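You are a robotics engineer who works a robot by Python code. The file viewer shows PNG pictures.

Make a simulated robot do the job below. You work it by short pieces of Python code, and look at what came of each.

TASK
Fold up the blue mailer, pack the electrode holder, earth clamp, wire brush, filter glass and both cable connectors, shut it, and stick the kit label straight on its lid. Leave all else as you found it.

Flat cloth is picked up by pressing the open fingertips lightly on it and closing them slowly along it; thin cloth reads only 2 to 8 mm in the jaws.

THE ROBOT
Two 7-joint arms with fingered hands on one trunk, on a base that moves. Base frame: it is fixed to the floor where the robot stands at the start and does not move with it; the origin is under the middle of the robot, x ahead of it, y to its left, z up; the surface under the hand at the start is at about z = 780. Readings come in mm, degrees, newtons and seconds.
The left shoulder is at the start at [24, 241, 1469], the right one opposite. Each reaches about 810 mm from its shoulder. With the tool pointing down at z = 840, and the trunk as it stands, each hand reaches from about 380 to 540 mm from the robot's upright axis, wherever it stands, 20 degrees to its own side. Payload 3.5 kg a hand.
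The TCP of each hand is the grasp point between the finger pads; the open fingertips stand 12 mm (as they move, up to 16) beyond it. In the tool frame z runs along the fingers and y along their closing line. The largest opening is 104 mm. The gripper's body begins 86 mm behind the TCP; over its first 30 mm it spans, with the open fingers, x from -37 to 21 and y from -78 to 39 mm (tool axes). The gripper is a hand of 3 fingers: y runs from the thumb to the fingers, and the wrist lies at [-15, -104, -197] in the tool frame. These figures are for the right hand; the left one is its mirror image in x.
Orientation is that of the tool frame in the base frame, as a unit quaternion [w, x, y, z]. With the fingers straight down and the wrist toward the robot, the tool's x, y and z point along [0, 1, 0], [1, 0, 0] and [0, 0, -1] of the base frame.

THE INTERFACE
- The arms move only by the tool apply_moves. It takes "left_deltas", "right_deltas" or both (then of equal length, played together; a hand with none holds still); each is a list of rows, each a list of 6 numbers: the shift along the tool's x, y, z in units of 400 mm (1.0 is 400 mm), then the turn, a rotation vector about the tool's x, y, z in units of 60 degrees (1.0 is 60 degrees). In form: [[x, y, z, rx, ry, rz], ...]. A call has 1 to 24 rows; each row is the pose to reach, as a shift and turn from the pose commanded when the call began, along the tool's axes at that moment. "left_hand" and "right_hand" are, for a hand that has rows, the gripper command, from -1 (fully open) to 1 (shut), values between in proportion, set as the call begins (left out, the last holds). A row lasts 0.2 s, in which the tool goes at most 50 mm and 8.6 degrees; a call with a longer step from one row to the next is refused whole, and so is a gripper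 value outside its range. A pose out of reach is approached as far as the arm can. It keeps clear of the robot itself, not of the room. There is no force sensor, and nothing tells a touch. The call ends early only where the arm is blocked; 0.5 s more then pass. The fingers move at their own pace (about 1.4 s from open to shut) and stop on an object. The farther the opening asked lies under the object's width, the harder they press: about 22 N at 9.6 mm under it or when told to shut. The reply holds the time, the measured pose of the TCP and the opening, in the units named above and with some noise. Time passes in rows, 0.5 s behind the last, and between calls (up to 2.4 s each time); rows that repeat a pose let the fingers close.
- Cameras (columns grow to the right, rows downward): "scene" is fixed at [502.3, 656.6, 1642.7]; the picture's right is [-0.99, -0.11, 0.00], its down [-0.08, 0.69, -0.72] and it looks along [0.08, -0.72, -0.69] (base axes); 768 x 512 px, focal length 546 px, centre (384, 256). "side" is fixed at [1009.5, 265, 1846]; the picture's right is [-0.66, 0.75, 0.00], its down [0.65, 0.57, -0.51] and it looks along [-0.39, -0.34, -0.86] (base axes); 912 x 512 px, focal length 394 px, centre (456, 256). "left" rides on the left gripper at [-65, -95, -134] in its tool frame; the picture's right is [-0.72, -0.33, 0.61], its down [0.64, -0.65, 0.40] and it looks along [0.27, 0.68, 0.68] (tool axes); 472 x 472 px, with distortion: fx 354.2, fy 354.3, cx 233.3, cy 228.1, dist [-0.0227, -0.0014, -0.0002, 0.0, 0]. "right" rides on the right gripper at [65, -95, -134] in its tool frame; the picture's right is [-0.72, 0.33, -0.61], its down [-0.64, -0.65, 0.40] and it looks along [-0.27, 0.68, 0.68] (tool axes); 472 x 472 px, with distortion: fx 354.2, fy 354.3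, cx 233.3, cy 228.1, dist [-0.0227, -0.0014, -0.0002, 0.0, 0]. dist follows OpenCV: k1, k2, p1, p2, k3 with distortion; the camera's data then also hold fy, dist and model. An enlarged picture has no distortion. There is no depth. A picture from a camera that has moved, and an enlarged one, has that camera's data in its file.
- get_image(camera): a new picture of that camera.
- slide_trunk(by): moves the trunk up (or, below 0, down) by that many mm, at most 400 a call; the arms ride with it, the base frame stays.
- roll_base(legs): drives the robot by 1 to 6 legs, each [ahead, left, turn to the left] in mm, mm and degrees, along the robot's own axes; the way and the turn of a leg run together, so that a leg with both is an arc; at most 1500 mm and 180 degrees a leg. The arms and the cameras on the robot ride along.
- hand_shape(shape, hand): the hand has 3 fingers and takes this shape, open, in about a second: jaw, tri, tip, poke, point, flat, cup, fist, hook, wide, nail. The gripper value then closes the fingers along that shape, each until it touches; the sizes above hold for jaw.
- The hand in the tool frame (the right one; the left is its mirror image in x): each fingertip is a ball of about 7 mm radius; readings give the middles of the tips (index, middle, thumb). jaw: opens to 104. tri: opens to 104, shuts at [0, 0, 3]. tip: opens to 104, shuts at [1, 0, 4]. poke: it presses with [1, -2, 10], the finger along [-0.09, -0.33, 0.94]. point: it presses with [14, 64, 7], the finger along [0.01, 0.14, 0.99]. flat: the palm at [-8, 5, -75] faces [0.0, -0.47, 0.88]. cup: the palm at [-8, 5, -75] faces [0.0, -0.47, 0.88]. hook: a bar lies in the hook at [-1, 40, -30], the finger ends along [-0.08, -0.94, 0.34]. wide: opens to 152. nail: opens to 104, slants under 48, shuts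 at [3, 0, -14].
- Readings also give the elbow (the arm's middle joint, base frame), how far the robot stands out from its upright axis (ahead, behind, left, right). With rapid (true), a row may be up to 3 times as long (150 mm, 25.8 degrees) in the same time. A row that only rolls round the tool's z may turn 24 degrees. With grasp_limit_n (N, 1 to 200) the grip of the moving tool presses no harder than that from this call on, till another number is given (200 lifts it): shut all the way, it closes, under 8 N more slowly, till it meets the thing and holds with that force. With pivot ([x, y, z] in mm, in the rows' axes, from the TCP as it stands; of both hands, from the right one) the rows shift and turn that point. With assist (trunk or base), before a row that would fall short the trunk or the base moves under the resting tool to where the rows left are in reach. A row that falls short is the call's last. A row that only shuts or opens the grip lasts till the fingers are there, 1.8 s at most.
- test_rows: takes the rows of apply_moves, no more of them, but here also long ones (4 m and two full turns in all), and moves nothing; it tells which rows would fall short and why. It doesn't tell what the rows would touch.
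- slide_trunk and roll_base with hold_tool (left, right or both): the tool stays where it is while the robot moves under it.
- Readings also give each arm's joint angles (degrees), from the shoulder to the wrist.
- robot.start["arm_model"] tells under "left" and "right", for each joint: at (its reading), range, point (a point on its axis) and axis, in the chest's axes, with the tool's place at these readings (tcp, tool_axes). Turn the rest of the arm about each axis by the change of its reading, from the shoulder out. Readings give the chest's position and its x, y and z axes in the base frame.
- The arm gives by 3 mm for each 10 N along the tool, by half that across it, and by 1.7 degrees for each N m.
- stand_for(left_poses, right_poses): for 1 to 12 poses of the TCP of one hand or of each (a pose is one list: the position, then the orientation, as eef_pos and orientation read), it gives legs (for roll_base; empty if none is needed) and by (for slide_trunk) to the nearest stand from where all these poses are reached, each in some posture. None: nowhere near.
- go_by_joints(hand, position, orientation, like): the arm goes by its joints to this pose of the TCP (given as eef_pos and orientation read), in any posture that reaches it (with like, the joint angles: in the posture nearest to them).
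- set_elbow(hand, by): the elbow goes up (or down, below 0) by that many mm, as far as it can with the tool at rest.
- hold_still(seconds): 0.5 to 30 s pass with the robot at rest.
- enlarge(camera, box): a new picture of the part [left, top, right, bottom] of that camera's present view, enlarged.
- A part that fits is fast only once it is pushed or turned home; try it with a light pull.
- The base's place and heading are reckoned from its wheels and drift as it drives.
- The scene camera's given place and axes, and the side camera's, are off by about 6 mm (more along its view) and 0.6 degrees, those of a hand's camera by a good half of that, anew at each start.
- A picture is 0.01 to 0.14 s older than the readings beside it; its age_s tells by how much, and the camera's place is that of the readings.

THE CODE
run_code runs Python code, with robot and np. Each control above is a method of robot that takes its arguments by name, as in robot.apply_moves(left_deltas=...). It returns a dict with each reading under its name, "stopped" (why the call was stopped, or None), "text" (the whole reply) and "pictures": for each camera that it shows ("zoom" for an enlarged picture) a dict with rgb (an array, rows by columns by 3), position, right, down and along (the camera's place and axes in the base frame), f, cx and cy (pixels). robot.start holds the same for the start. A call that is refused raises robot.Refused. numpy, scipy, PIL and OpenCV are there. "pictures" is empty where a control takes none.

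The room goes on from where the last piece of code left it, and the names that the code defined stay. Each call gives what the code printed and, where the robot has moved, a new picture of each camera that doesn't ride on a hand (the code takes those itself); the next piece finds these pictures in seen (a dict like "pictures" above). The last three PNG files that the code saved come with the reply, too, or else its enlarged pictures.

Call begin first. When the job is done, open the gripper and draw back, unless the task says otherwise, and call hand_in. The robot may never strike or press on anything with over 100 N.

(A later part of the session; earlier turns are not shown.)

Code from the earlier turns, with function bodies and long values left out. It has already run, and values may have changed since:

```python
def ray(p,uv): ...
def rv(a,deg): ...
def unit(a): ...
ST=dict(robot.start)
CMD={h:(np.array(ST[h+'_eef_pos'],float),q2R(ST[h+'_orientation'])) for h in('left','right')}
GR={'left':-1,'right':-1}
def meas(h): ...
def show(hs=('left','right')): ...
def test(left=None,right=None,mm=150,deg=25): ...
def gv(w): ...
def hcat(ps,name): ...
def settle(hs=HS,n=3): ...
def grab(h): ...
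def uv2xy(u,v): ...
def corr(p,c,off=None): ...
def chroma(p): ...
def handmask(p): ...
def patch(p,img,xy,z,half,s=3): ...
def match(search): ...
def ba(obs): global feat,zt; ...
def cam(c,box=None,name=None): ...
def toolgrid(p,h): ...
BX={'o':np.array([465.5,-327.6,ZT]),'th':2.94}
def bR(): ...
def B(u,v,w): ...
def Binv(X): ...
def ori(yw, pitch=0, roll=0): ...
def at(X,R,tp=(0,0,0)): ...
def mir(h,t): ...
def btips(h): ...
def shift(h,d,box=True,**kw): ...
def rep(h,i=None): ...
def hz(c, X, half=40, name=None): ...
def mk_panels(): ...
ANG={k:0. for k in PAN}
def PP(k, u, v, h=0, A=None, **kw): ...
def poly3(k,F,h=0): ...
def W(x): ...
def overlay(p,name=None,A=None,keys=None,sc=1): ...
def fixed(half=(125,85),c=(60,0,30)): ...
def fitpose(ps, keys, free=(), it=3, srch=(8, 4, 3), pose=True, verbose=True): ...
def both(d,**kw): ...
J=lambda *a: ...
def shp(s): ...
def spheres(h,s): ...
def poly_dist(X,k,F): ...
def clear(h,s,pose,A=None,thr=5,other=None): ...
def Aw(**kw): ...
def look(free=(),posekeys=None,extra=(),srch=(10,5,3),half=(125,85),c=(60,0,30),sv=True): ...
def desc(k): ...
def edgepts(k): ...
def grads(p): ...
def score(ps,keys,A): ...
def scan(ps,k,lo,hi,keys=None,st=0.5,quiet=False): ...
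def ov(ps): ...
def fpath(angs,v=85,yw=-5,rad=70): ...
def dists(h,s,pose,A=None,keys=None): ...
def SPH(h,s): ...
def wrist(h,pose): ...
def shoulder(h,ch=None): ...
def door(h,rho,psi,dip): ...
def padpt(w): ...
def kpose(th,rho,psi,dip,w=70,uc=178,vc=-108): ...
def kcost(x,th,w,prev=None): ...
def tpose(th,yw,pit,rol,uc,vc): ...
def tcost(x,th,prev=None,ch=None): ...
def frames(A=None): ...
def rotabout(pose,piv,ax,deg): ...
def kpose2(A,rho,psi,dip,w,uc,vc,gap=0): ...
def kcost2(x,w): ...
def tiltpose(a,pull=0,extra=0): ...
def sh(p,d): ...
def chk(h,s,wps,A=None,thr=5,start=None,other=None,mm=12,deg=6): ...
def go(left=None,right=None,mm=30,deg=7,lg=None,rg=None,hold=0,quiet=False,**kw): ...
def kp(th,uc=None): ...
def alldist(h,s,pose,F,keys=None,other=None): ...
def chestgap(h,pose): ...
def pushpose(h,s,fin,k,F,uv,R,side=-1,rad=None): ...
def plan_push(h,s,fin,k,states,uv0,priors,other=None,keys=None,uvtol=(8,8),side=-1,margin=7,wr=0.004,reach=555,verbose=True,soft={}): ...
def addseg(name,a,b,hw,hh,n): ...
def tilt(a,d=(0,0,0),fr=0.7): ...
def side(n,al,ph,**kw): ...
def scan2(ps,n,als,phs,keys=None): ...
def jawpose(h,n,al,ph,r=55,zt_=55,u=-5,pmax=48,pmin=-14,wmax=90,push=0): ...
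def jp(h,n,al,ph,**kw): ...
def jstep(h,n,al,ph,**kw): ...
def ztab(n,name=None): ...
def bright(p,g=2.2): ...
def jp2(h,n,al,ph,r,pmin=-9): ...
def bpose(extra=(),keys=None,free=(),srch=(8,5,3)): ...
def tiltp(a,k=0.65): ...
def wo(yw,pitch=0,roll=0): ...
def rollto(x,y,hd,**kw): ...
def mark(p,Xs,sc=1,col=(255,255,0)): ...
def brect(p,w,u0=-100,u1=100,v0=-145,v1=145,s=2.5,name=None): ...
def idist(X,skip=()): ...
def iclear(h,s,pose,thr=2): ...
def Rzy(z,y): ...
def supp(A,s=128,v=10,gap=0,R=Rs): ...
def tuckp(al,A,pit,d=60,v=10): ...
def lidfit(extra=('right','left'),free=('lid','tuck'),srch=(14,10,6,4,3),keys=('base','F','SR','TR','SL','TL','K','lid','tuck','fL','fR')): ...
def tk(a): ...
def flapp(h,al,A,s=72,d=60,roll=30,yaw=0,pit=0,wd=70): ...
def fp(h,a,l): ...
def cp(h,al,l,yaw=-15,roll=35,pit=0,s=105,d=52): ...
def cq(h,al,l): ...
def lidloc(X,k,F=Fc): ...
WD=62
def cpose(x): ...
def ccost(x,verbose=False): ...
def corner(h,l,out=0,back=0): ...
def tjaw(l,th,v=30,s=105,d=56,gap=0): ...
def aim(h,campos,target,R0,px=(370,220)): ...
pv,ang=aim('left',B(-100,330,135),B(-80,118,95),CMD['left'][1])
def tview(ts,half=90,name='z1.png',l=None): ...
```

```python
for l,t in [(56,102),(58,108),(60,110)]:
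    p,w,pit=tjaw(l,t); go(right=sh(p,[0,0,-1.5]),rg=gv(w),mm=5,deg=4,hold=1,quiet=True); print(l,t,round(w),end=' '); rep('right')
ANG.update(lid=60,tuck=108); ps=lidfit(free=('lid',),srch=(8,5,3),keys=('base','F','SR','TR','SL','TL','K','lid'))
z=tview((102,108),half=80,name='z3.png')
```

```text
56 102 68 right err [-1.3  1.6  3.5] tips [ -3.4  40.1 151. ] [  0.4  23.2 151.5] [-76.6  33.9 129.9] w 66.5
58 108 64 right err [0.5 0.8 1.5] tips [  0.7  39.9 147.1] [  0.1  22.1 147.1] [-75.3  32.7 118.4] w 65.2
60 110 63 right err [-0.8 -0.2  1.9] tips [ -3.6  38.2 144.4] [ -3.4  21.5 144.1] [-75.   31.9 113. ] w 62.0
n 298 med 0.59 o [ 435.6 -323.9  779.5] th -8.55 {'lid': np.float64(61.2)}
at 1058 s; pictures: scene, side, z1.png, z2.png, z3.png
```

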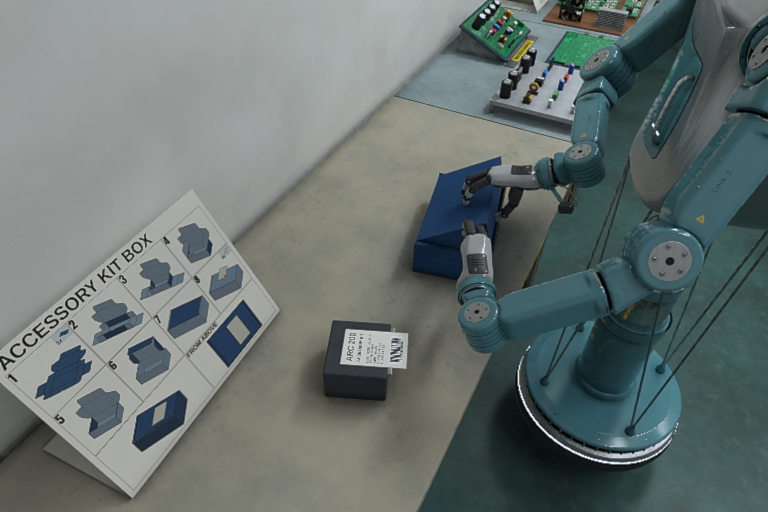

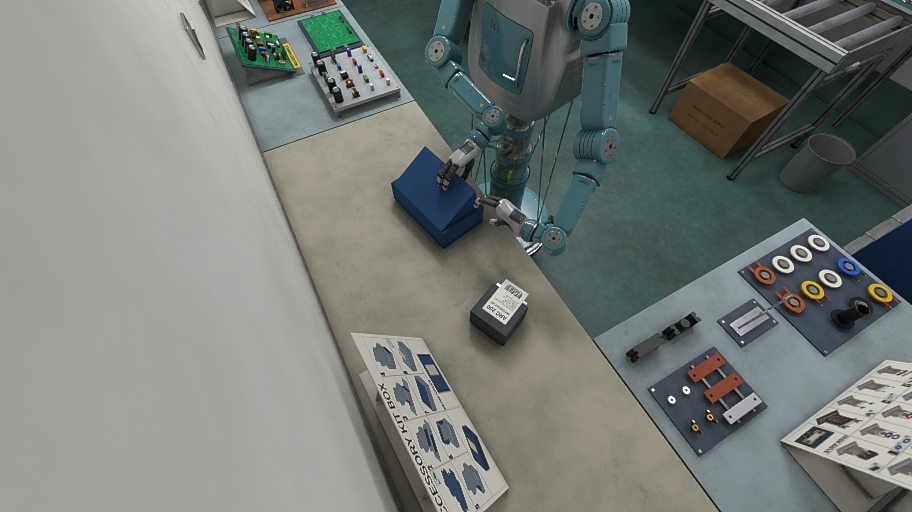

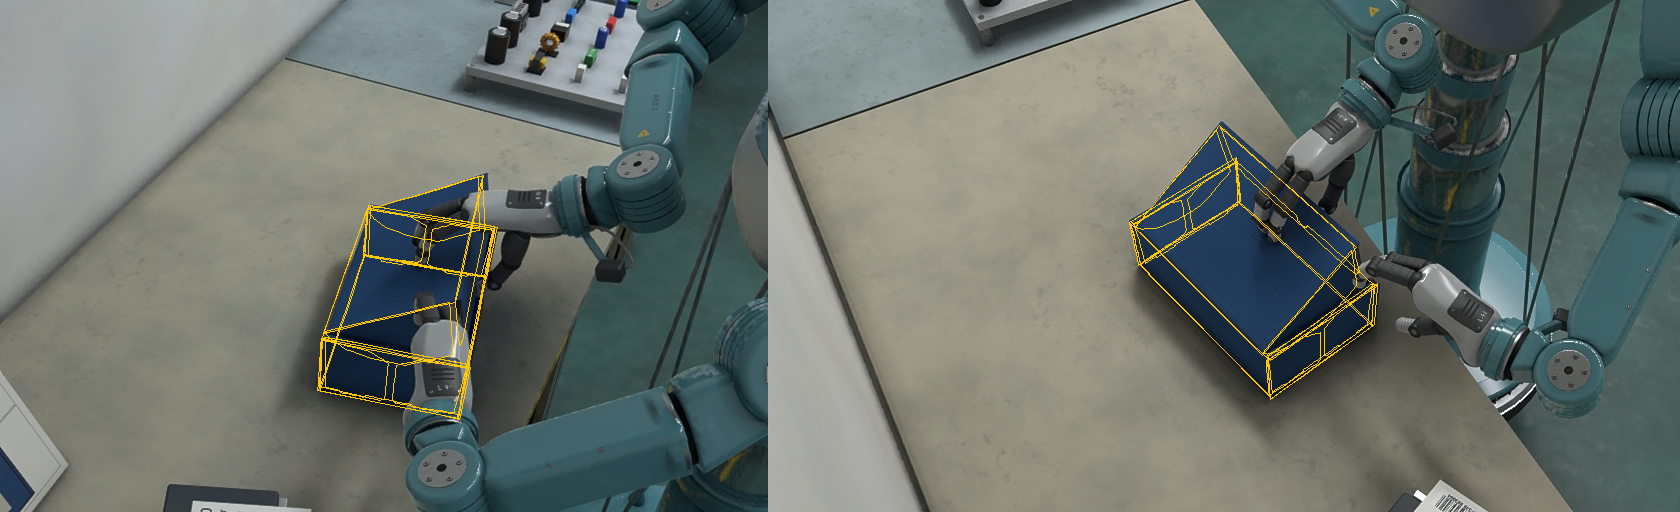

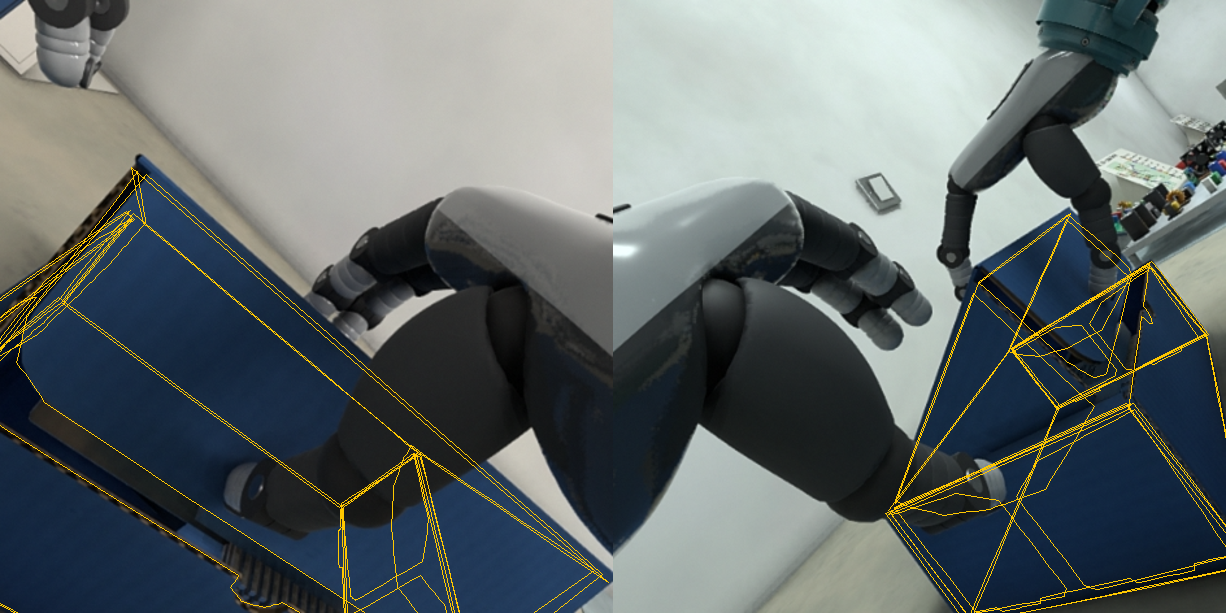

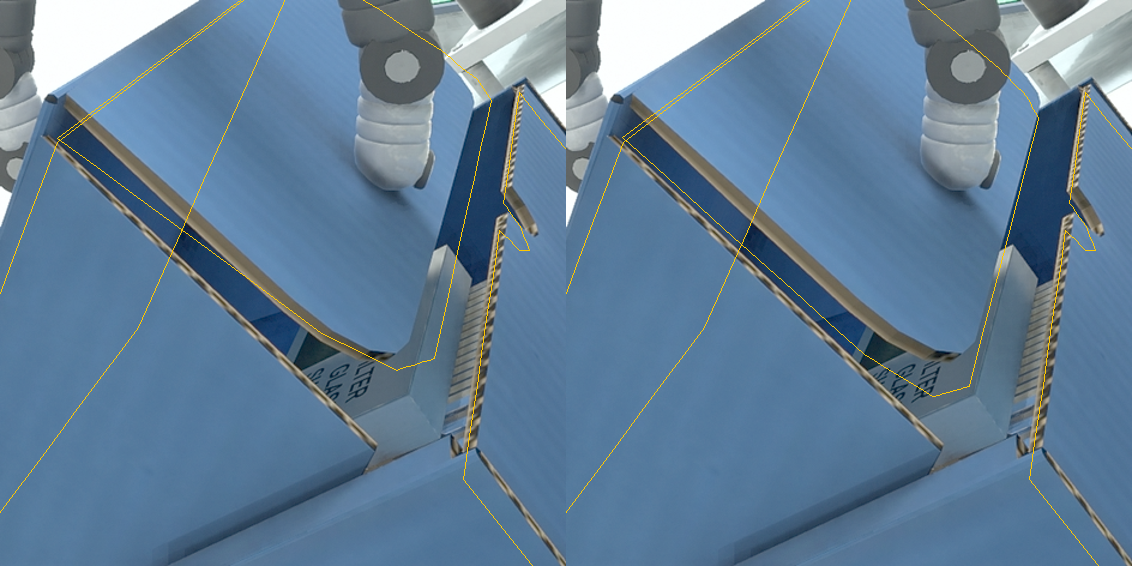

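```python
for l,t in [(63,109),(67,108)]:
    p,w,pit=tjaw(l,t); go(right=sh(p,[0,0,-1.5]),mm=4,deg=3,hold=1,quiet=True); print(l,t,round(w),end=' '); rep('right')
ANG.update(lid=67,tuck=107); ps=lidfit(free=('lid',),srch=(8,5,3),keys=('base','F','SR','TR','SL','TL','K','lid'))
z=tview((107,),half=80,name='z3.png')
```

```text
63 109 63 right err [-0.7  0.8  1.8] tips [ -6.9  39.3 139.5] [ -6.7  22.6 139.3] [-76.9  32.7 105.1] w 65.1
67 108 64 right err [ 0.5 -2.   0.4] tips [-10.6  36.5 130.9] [-10.8  19.4 130.8] [-77.4  30.   92.9] w 63.5
n 305 med 0.71 o [ 435.3 -324.1  779.5] th -8.40 {'lid': np.float64(68.0)}
at 1060 s; pictures: scene, side, z1.png, z2.png, z3.png
```

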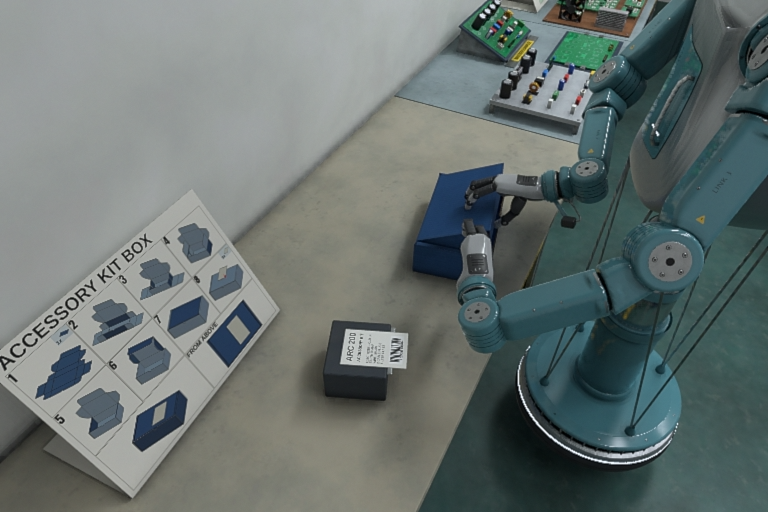

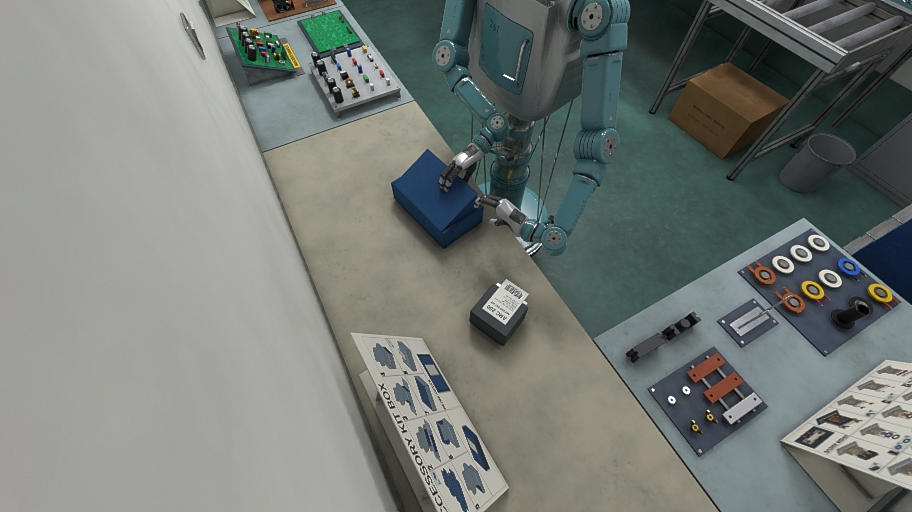

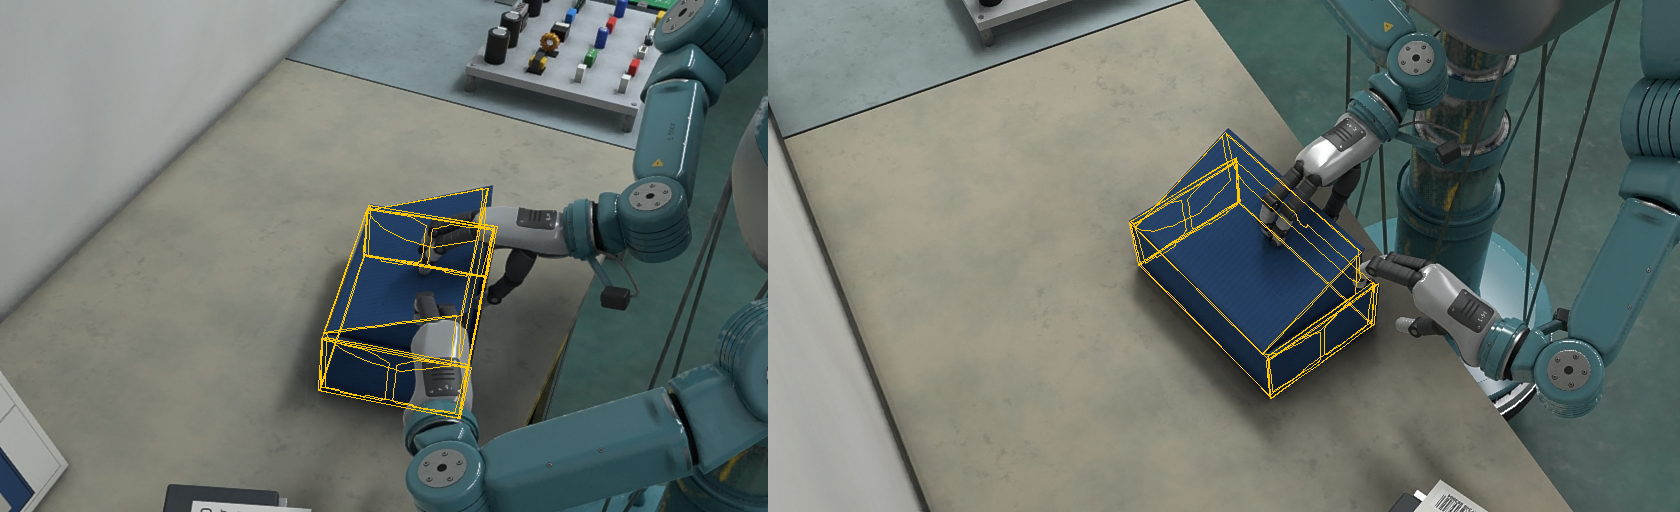

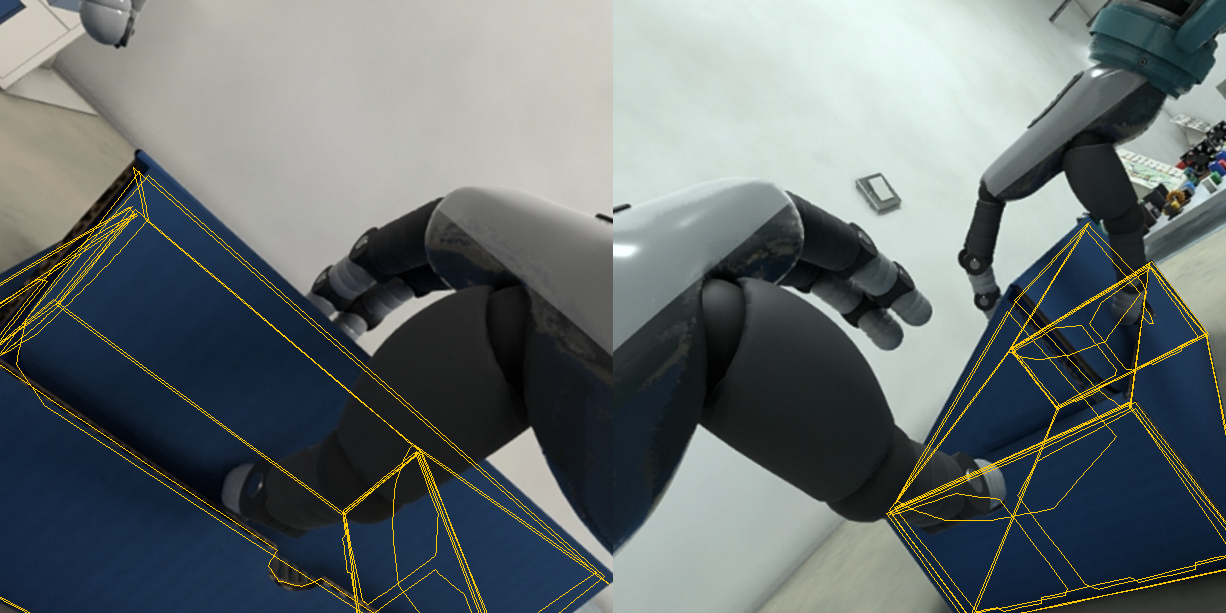

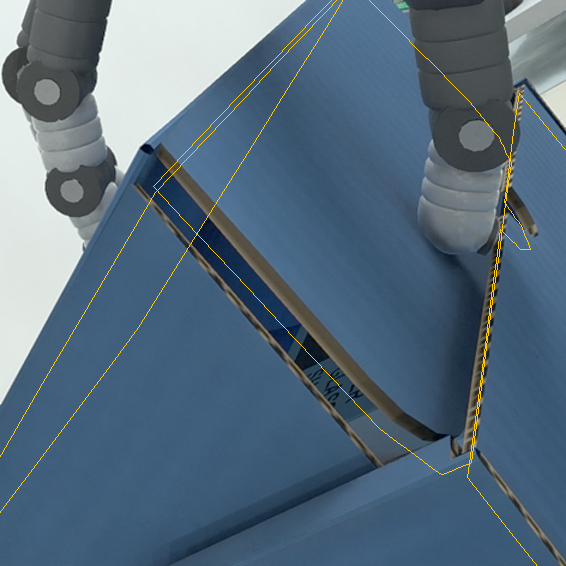

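```python
def tj2(Pf,Pt):
    dd=Pf-Pt; L=np.hypot(dd[0],dd[2]); pit=np.degrees(np.arctan2(dd[2],dd[0])); w=L-15
    S=shp(round(w)); tp=(S['i'][2]+S['m'][2])/2; tp=np.array([tp[0],L/2,3.5])
    return at(W(Pf),ori(0,pit),tp),w,pit
for l,Pt in [(70,(-78.5,30,93.5)),(73,(-81,30,93.5)),(76,(-85,30,94))]:
    p,w,pit=tj2(PP('lid',163.7+105,30,-8.5,lid=l)-[0,0,1],np.array(Pt,float)); go(right=p,mm=3,deg=3,hold=1,quiet=True); print(l,round(w),round(pit),end=' '); rep('right')
ANG.update(lid=76,tuck=102); ps=lidfit(free=('lid',),srch=(8,5,3),keys=('base','F','SR','TR','SL','TL','K','lid'))
z=tview((102,),half=80,name='z3.png')
```

```text
70 60 27 right err [-0.5  0.5  1.2] tips [-11.7  39.1 129. ] [-12.2  22.1 129.1] [-81.5  32.5  94.1] w 63.9
73 58 24 right err [0.7 0.6 1.1] tips [-12.6  39.7 124.1] [-12.3  22.2 124.2] [-82.9  32.7  94.2] w 62.3
76 58 19 right err [ 0.  -0.   2.1] tips [-14.   37.2 119.9] [-13.9  21.2 120.9] [-87.7  32.3  95.9] w 64.0
n 392 med 0.73 o [ 435.2 -323.5  779.5] th -8.40 {'lid': np.float64(74.1)}
at 1063 s; pictures: scene, side, z1.png, z2.png, z3.png
```

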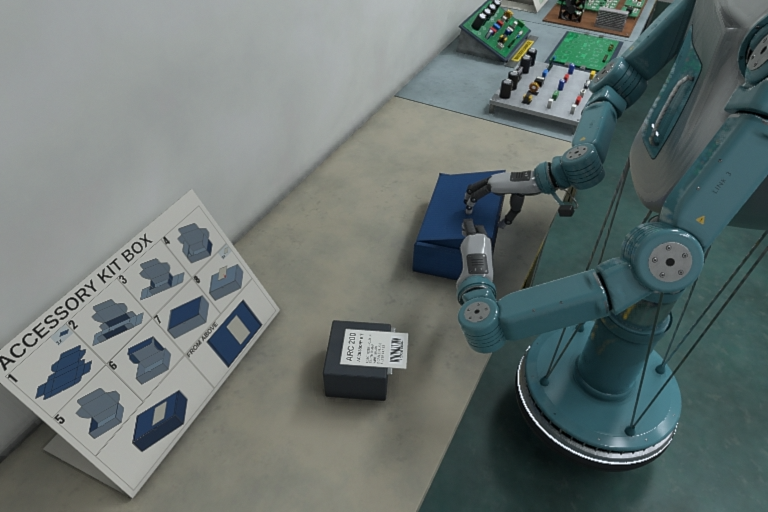

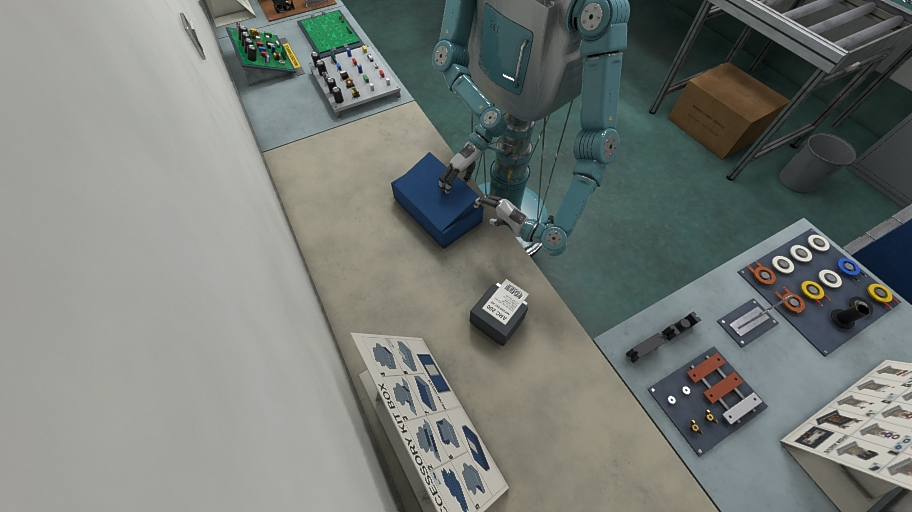

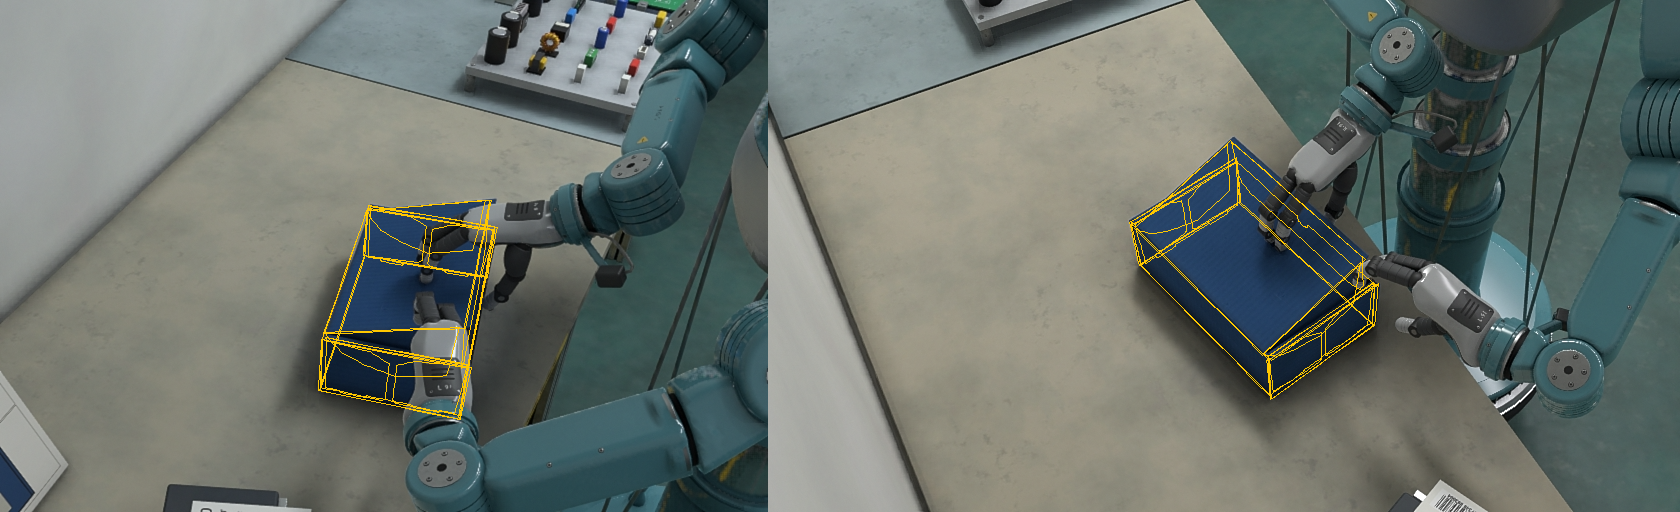

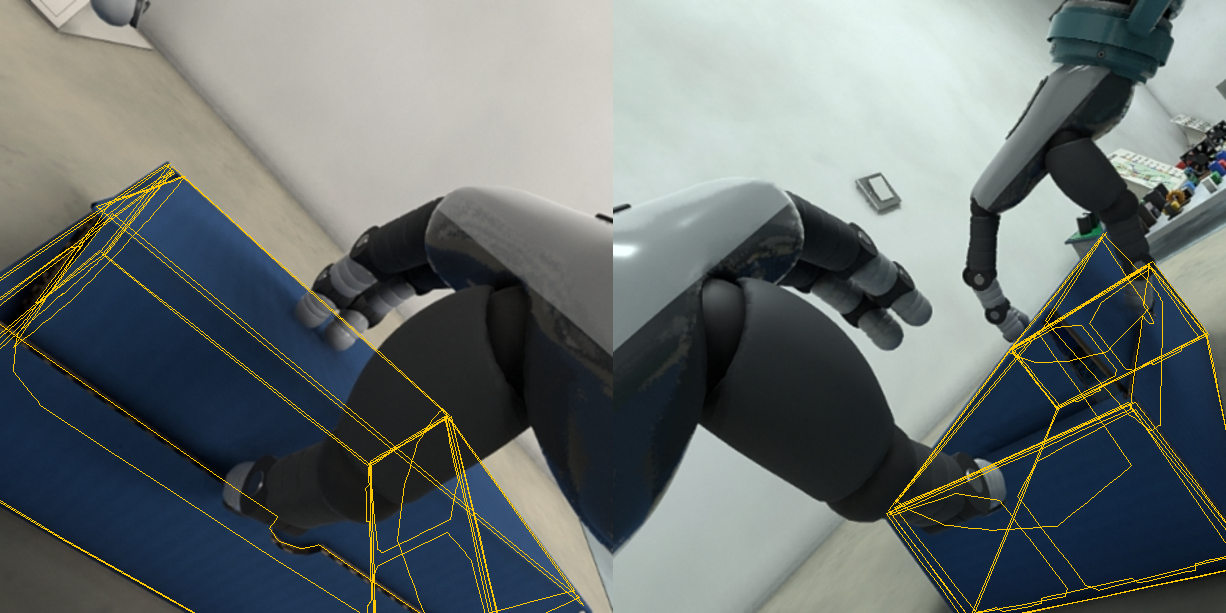

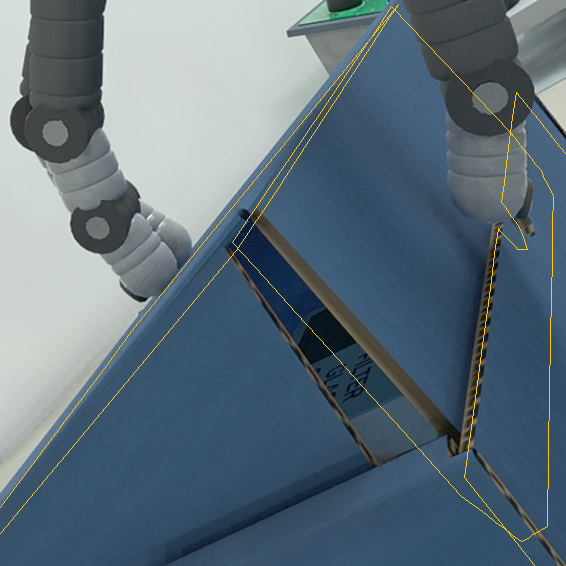

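```python
print(ANG); print(BX); print(GR)
show()
```

```text
{'base': 0.0, 'F': 91.0, 'K': np.float64(88.92555747657987), 'lid': np.float64(74.13961612011691), 'tuck': 102, 'eFL': 89.5, 'eKL': 87.5, 'SL': 90, 'TL': 95, 'IL': 85, 'fL': 92, 'eFR': 88, 'eKR': 87, 'SR': 90, 'TR': 95, 'IR': 85, 'fR': 92, 'pitch': 0, 'roll': 0, 'lift': 0}
{'o': array([ 435.2, -323.5,  779.5]), 'th': np.float64(-8.403281655083111)}
{'left': -0.1923076923076923, 'right': np.float64(-0.2022181585208005)}
left p [ 421.6 -135.7  918.2] err [ 0.9 -1.3  1. ] rot err 0.2 w 64.0 q [  20.   32.   -4.   46.  121.  -91. -109.]
right p [ 389.  -284.5  890.9] err [ 0.  -0.   2.1] rot err 0.6 w 64.0 q [ 36. -12. -86.  70. -24. -80.  89.]
at 1063 s; pictures: none, as the robot has not moved
```

```python
ps=lidfit(); print(ANG['lid'],ANG['tuck'],BX)
a,b=ps[:2]
hcat([a['rgb'],b['rgb']],'z3.png') if False else None
```

```text
n 480 med 0.83 o [ 435.3 -323.2  779.5] th -8.55 {'lid': np.float64(72.8), 'tuck': np.float64(102.5)}
72.82604313369306 102.51410140949433 {'o': array([ 435.3, -323.2,  779.5]), 'th': np.float64(-8.551509400980358)}
at 1063 s; pictures: z1.png, z2.png
```

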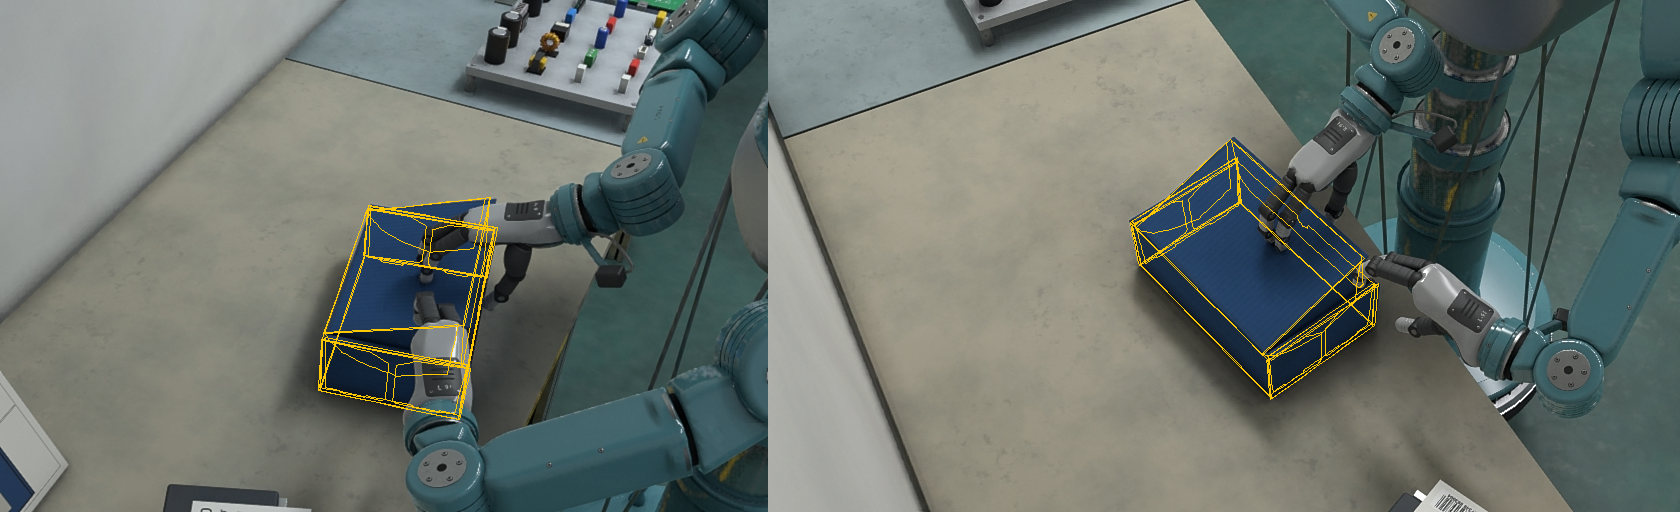

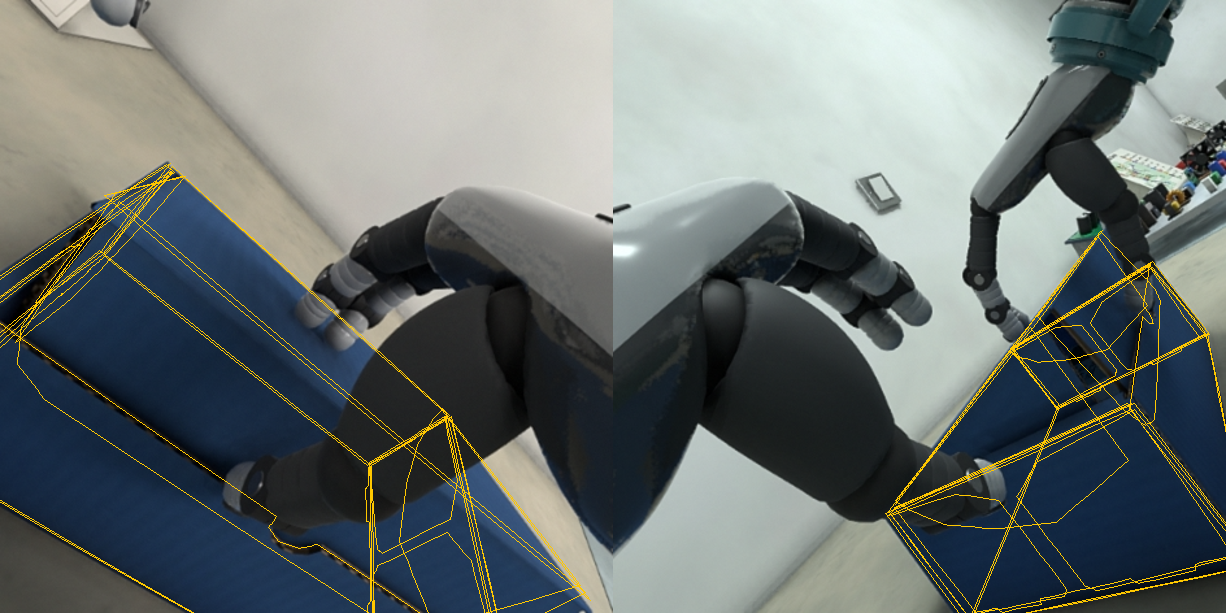

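```python
print(Binv(CMD['right'][0]))
def tips(h):
    return {k:Binv(np.array(v)).round(1) for k,v in zip('imt',ST.get(h+'_fingertips',[]))}
print([k for k in ST.keys()])
for l in [76,80,84,88,90,91]:
    Pf=PP('lid',163.7+105,30,-8.5,lid=l)-[0,0,1]
    Pt=np.array([-98,32,max(Pf[2]-18,92)])
    pose,w,pit=tj2(Pf,Pt)
    print(l,Pf.round(1),Pt.round(1),round(w,1),round(pit,1),clear('right',round(w),pose,Aw(lid=l,tuck=95),thr=8))
    
```

```text
[-51.5  31.5 109.3]
['stopped', 'text', 'time', 'left_eef_pos', 'left_orientation', 'left_gripper_width', 'left_shape', 'left_fingertips', 'left_joint angles', 'left_elbow', 'right_eef_pos', 'right_orientation', 'right_gripper_width', 'right_shape', 'right_fingertips', 'right_joint angles', 'right_elbow', 'trunk travel left (down, up)', 'robot x, y, heading', 'stands out', 'chest position', 'chest axes', 'pictures', 'arm_model', "left joints allow a turn about the tool's z of", "right joints allow a turn about the tool's z of", 'left hand out of reach, approached as far as the arm can', 'right hand out of reach, approached as far as the arm can']
76 [-15.9  30.  118. ] [-98.  32. 100.] 69.0 12.4 {'i3-lid': -1.0, 'm3-lid': -1.5}
80 [-18.2  30.  111. ] [-98.  32.  93.] 66.8 12.7 {'i3-lid': -0.9, 'm3-lid': -1.5}
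84 [-19.9  30.  103.9] [-98  32  92] 64.0 8.6 {'i3-lid': -0.8, 'm3-lid': -1.5}
88 [-21.2  30.   96.6] [-98  32  92] 62.0 3.4 {'i3-lid': -0.7, 'm3-lid': -1.5}
90 [-21.6  30.   93. ] [-98  32  92] 61.4 0.7 {'i3-lid': -0.7, 'm3-lid': -1.4}
91 [-21.8  30.   91.1] [-98  32  92] 61.3 -0.7 {'i3-lid': -0.6, 'm3-lid': -1.4}
at 1063 s; pictures: none, as the robot has not moved
```

```python
def lidpose(l,s=105,v=30,w=64,pit=None,dz=-1):
    Pf=PP('lid',163.7+s,v,-8.5,lid=l)+[0,0,dz]
    L=w+15; S=shp(round(w)); tp=(S['i'][2]+S['m'][2])/2; tp=np.array([tp[0],L/2,3.5])
    return at(W(Pf),ori(0,pit),tp)
wps=[lidpose(78,pit=14),lidpose(81,pit=9),lidpose(84,pit=5)]
for p,l in zip(wps,[78,81,84]):
    print(clear('right',64,p,Aw(lid=l,tuck=97),thr=10), Binv(p[0]+p[1]@np.array([0,-39.5,3])).round(1))
test(right=wps)
go(right=wps,mm=3,deg=2,hold=2)
ANG['lid']=82
ps=lidfit(); z=tview([95,100])
```

```text
{'i3-lid': -1.0, 'm3-lid': -1.5} [-93.9  32.5  95.9]
{'i3-lid': -0.9, 'm3-lid': -1.5} [-96.8  32.5  97.4]
{'i3-lid': -0.8, 'm3-lid': -1.5} [-98.7  32.5  97.5]
every row is in reach
right fingertips at the last pose, as now bent (base frame): [[421.0, -282.0, 883.0], [419.0, -299.0, 883.0], [344.0, -276.0, 877.0]]
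right p [ 383.1 -282.4  884.9] err [ 1.9 -0.2  1.5] rot err 0.4 w 63.1 q [ 43. -12. -85.  70.  -3. -81.  85.]
n 485 med 1.00 o [ 434.3 -323.9  779.5] th -8.28 {'lid': np.float64(82.8), 'tuck': np.float64(101.7)}
at 1065 s; pictures: scene, side, z2.png, z1.png
```

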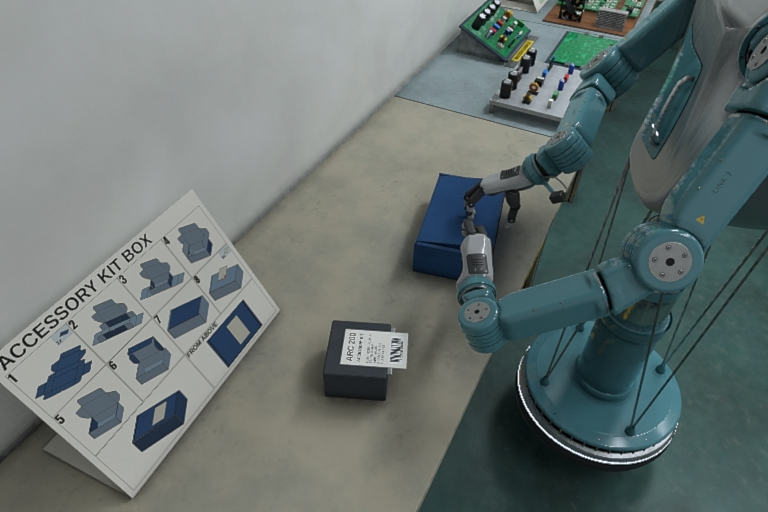

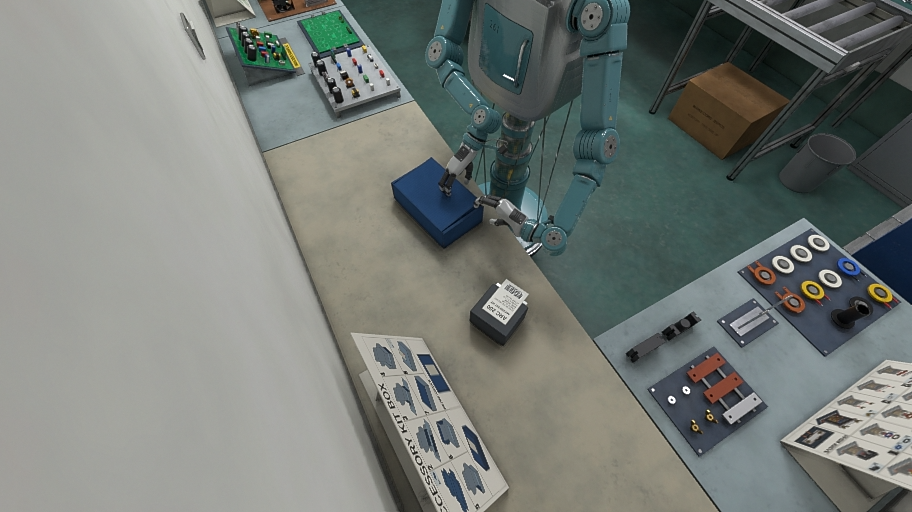

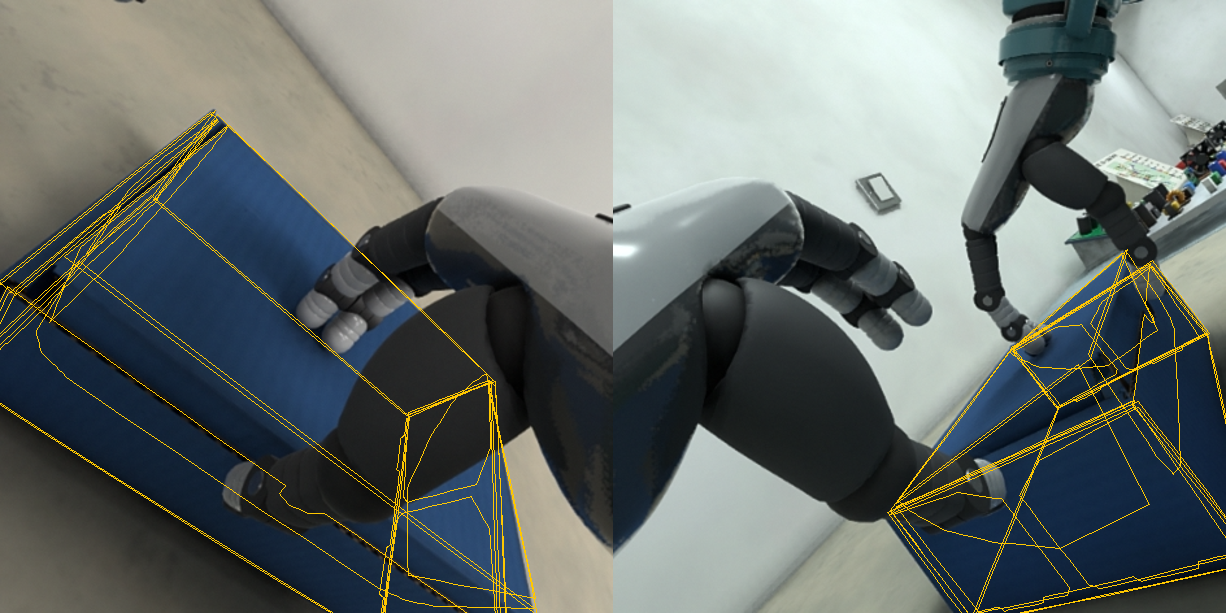

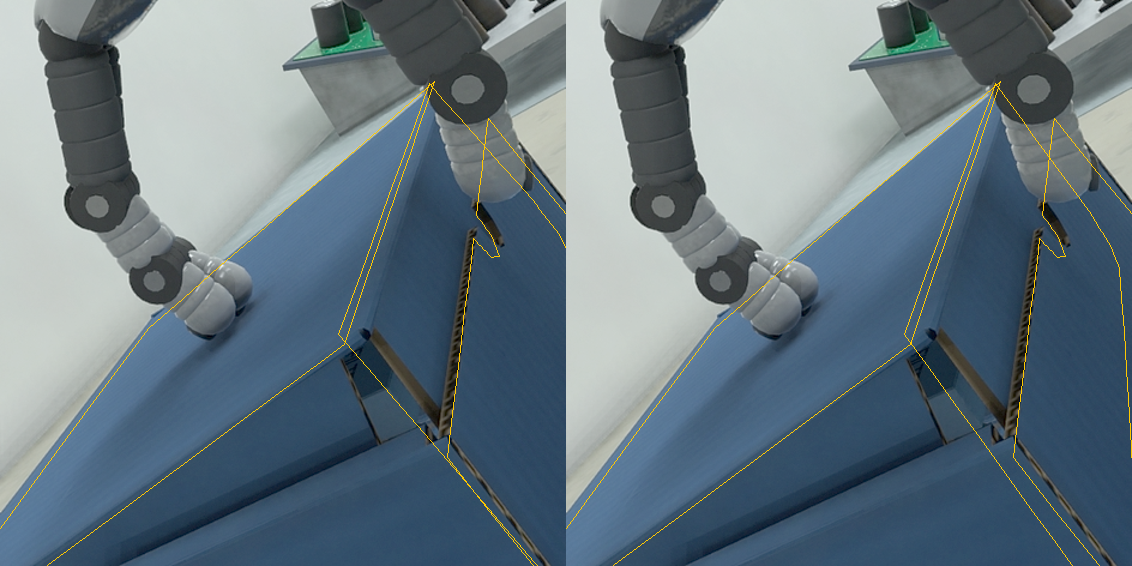

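```python
wps=[lidpose(86,pit=2),lidpose(89,pit=-2)]
for p,l in zip(wps,[86,89]):
    print(clear('right',64,p,Aw(lid=l,tuck=92),thr=10), Binv(p[0]+p[1]@np.array([0,-39.5,3])).round(1))
test(right=wps)
go(right=wps,mm=2,deg=2,hold=2)
ANG['lid']=87;ANG['tuck']=93
ps=lidfit(free=('lid',)); z=hz('left',B(-60,118,100),90); hcat([bright(z,1.7)],'z3.png')
```

```text
{'i3-lid': -0.7, 'm3-lid': -1.5} [-99.6  32.5  98. ]
{'i3-lid': -0.6, 'm2-lid': 9.2, 'm3-lid': -1.4} [-100.3   32.5   98. ]
every row is in reach
right fingertips at the last pose, as now bent (base frame): [[419.0, -283.0, 874.0], [415.0, -299.0, 874.0], [341.0, -277.0, 878.0]]
right p [ 379.  -282.9  880.3] err [0.2 0.1 1.1] rot err 0.2 w 63.3 q [ 46. -12. -85.  68.   7. -80.  82.]
n 529 med 0.98 o [ 434.1 -324.   779.5] th -8.29 {'lid': np.float64(86.6)}
at 1067 s; pictures: scene, side, z1.png, z2.png, z3.png
```

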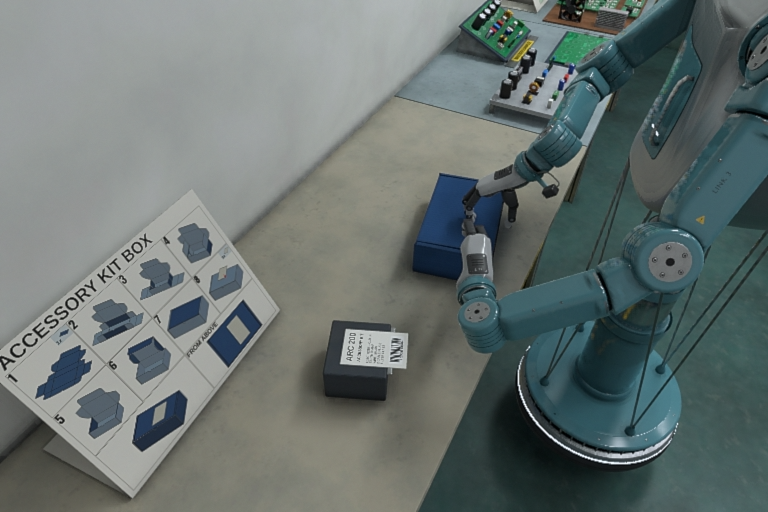

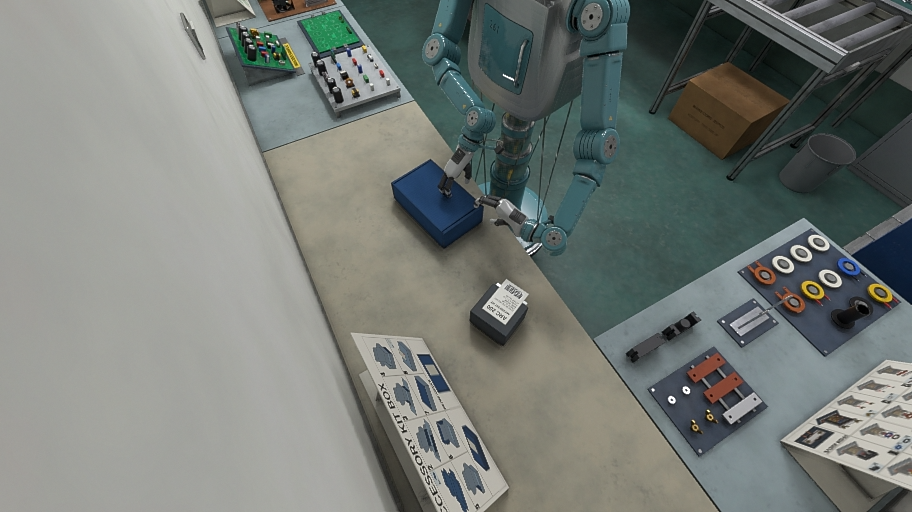

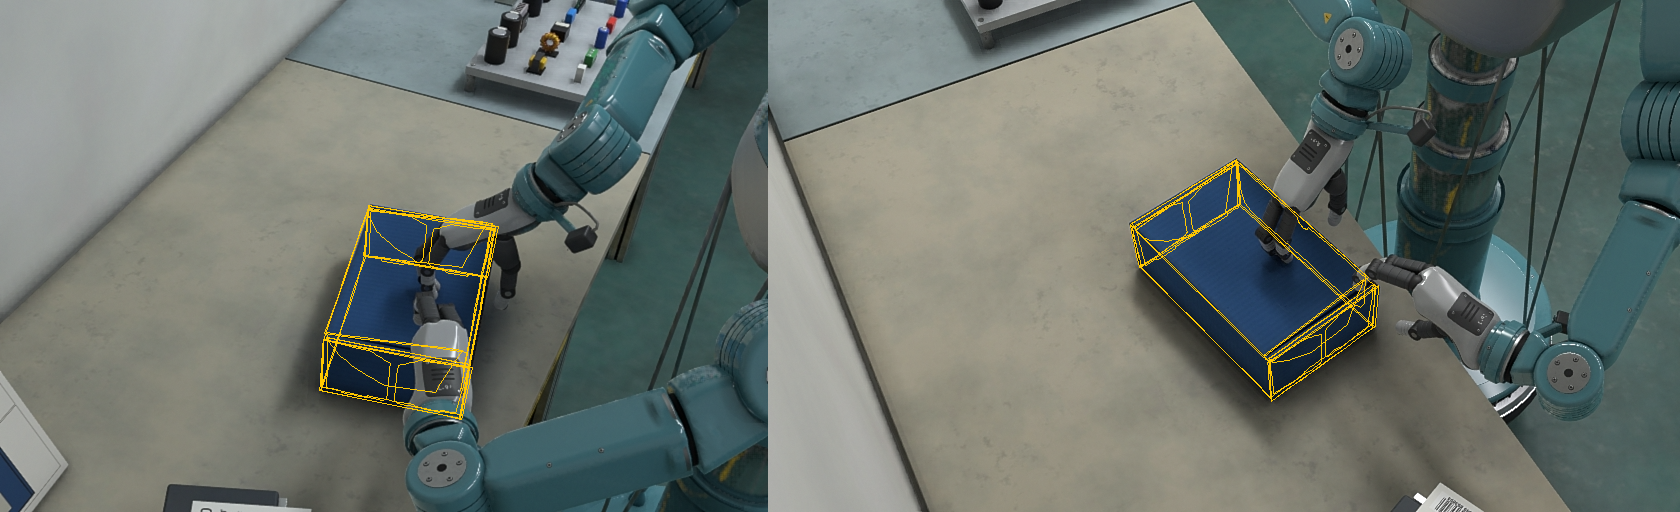

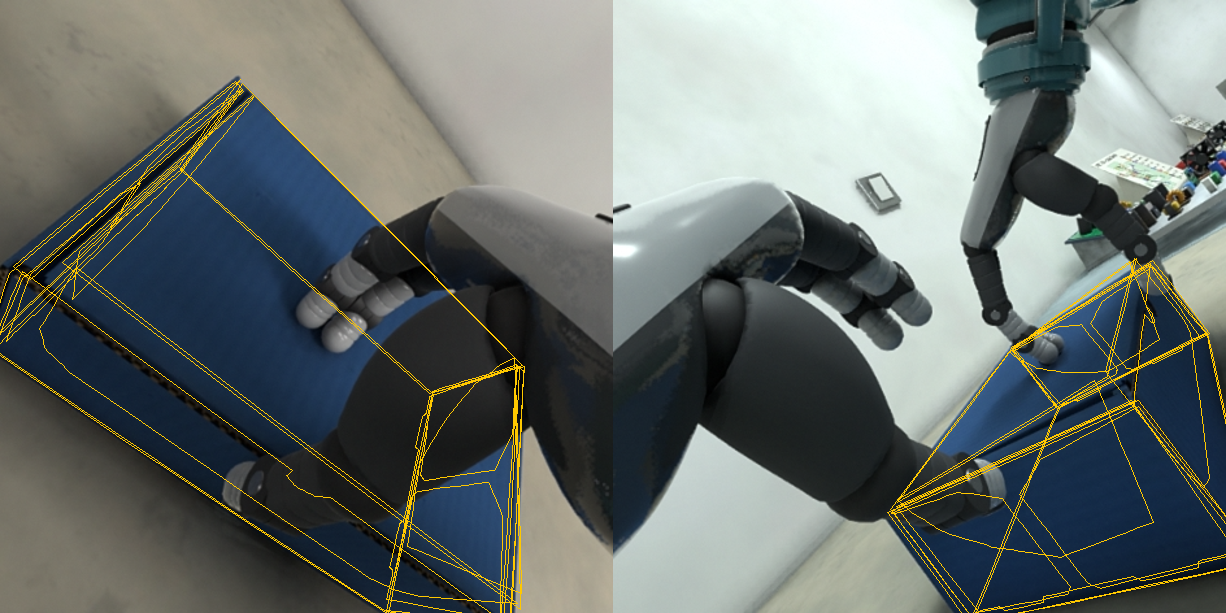

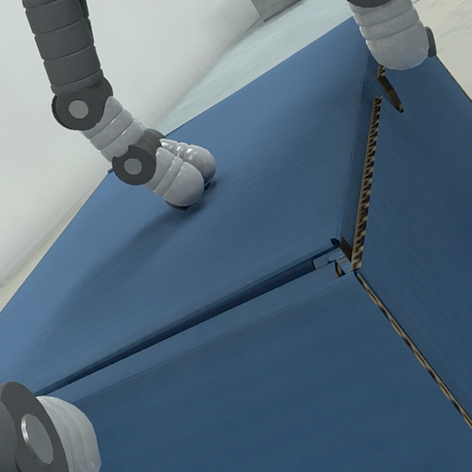

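```python
wps=[lidpose(89.5,s=120,v=20,pit=-3),lidpose(91,s=135,v=10,pit=-3)]
for p,l in zip(wps,[89.5,91]):
    print(clear('right',64,p,Aw(lid=l,tuck=90),thr=10), Binv(p[0]+p[1]@np.array([0,-39.5,3])).round(1))
test(right=wps)
go(right=wps,mm=4,deg=2,hold=3)
print([Binv(np.array(t)).round(1) for t in ST['right_fingertips']])
ANG['lid']=90;ANG['tuck']=91
ps=lidfit(free=('lid',)); z=hz('left',B(-60,118,90),70); z2=cam('right'); hcat([bright(z,1.7),bright(z2,1.7)],'z3.png')
```

```text
{'i3-lid': -0.6, 'm2-lid': 8.9, 'm3-lid': -1.4} [-115.3   22.5   98.9]
{'i3-lid': -0.6, 'm2-lid': 8.6, 'm3-lid': -1.4} [-130.6   12.5   95.8]
every row is in reach
right fingertips at the last pose, as now bent (base frame): [[386.0, -298.0, 871.0], [382.0, -315.0, 871.0], [308.0, -292.0, 876.0]]
right p [ 346.1 -298.3  878.1] err [0.3 0.2 1.9] rot err 0.4 w 63.3 q [ 43.  -7. -86.  78.   6. -85.  84.]
[array([-476. ,  297.4, -775.2]), array([-491.9,  293.7, -775.2]), array([-471. ,  219.2, -776.8])]
n 530 med 0.78 o [ 435.4 -323.9  779.5] th -8.46 {'lid': np.float64(87.4)}
at 1070 s; pictures: scene, side, z1.png, z2.png, z3.png
```

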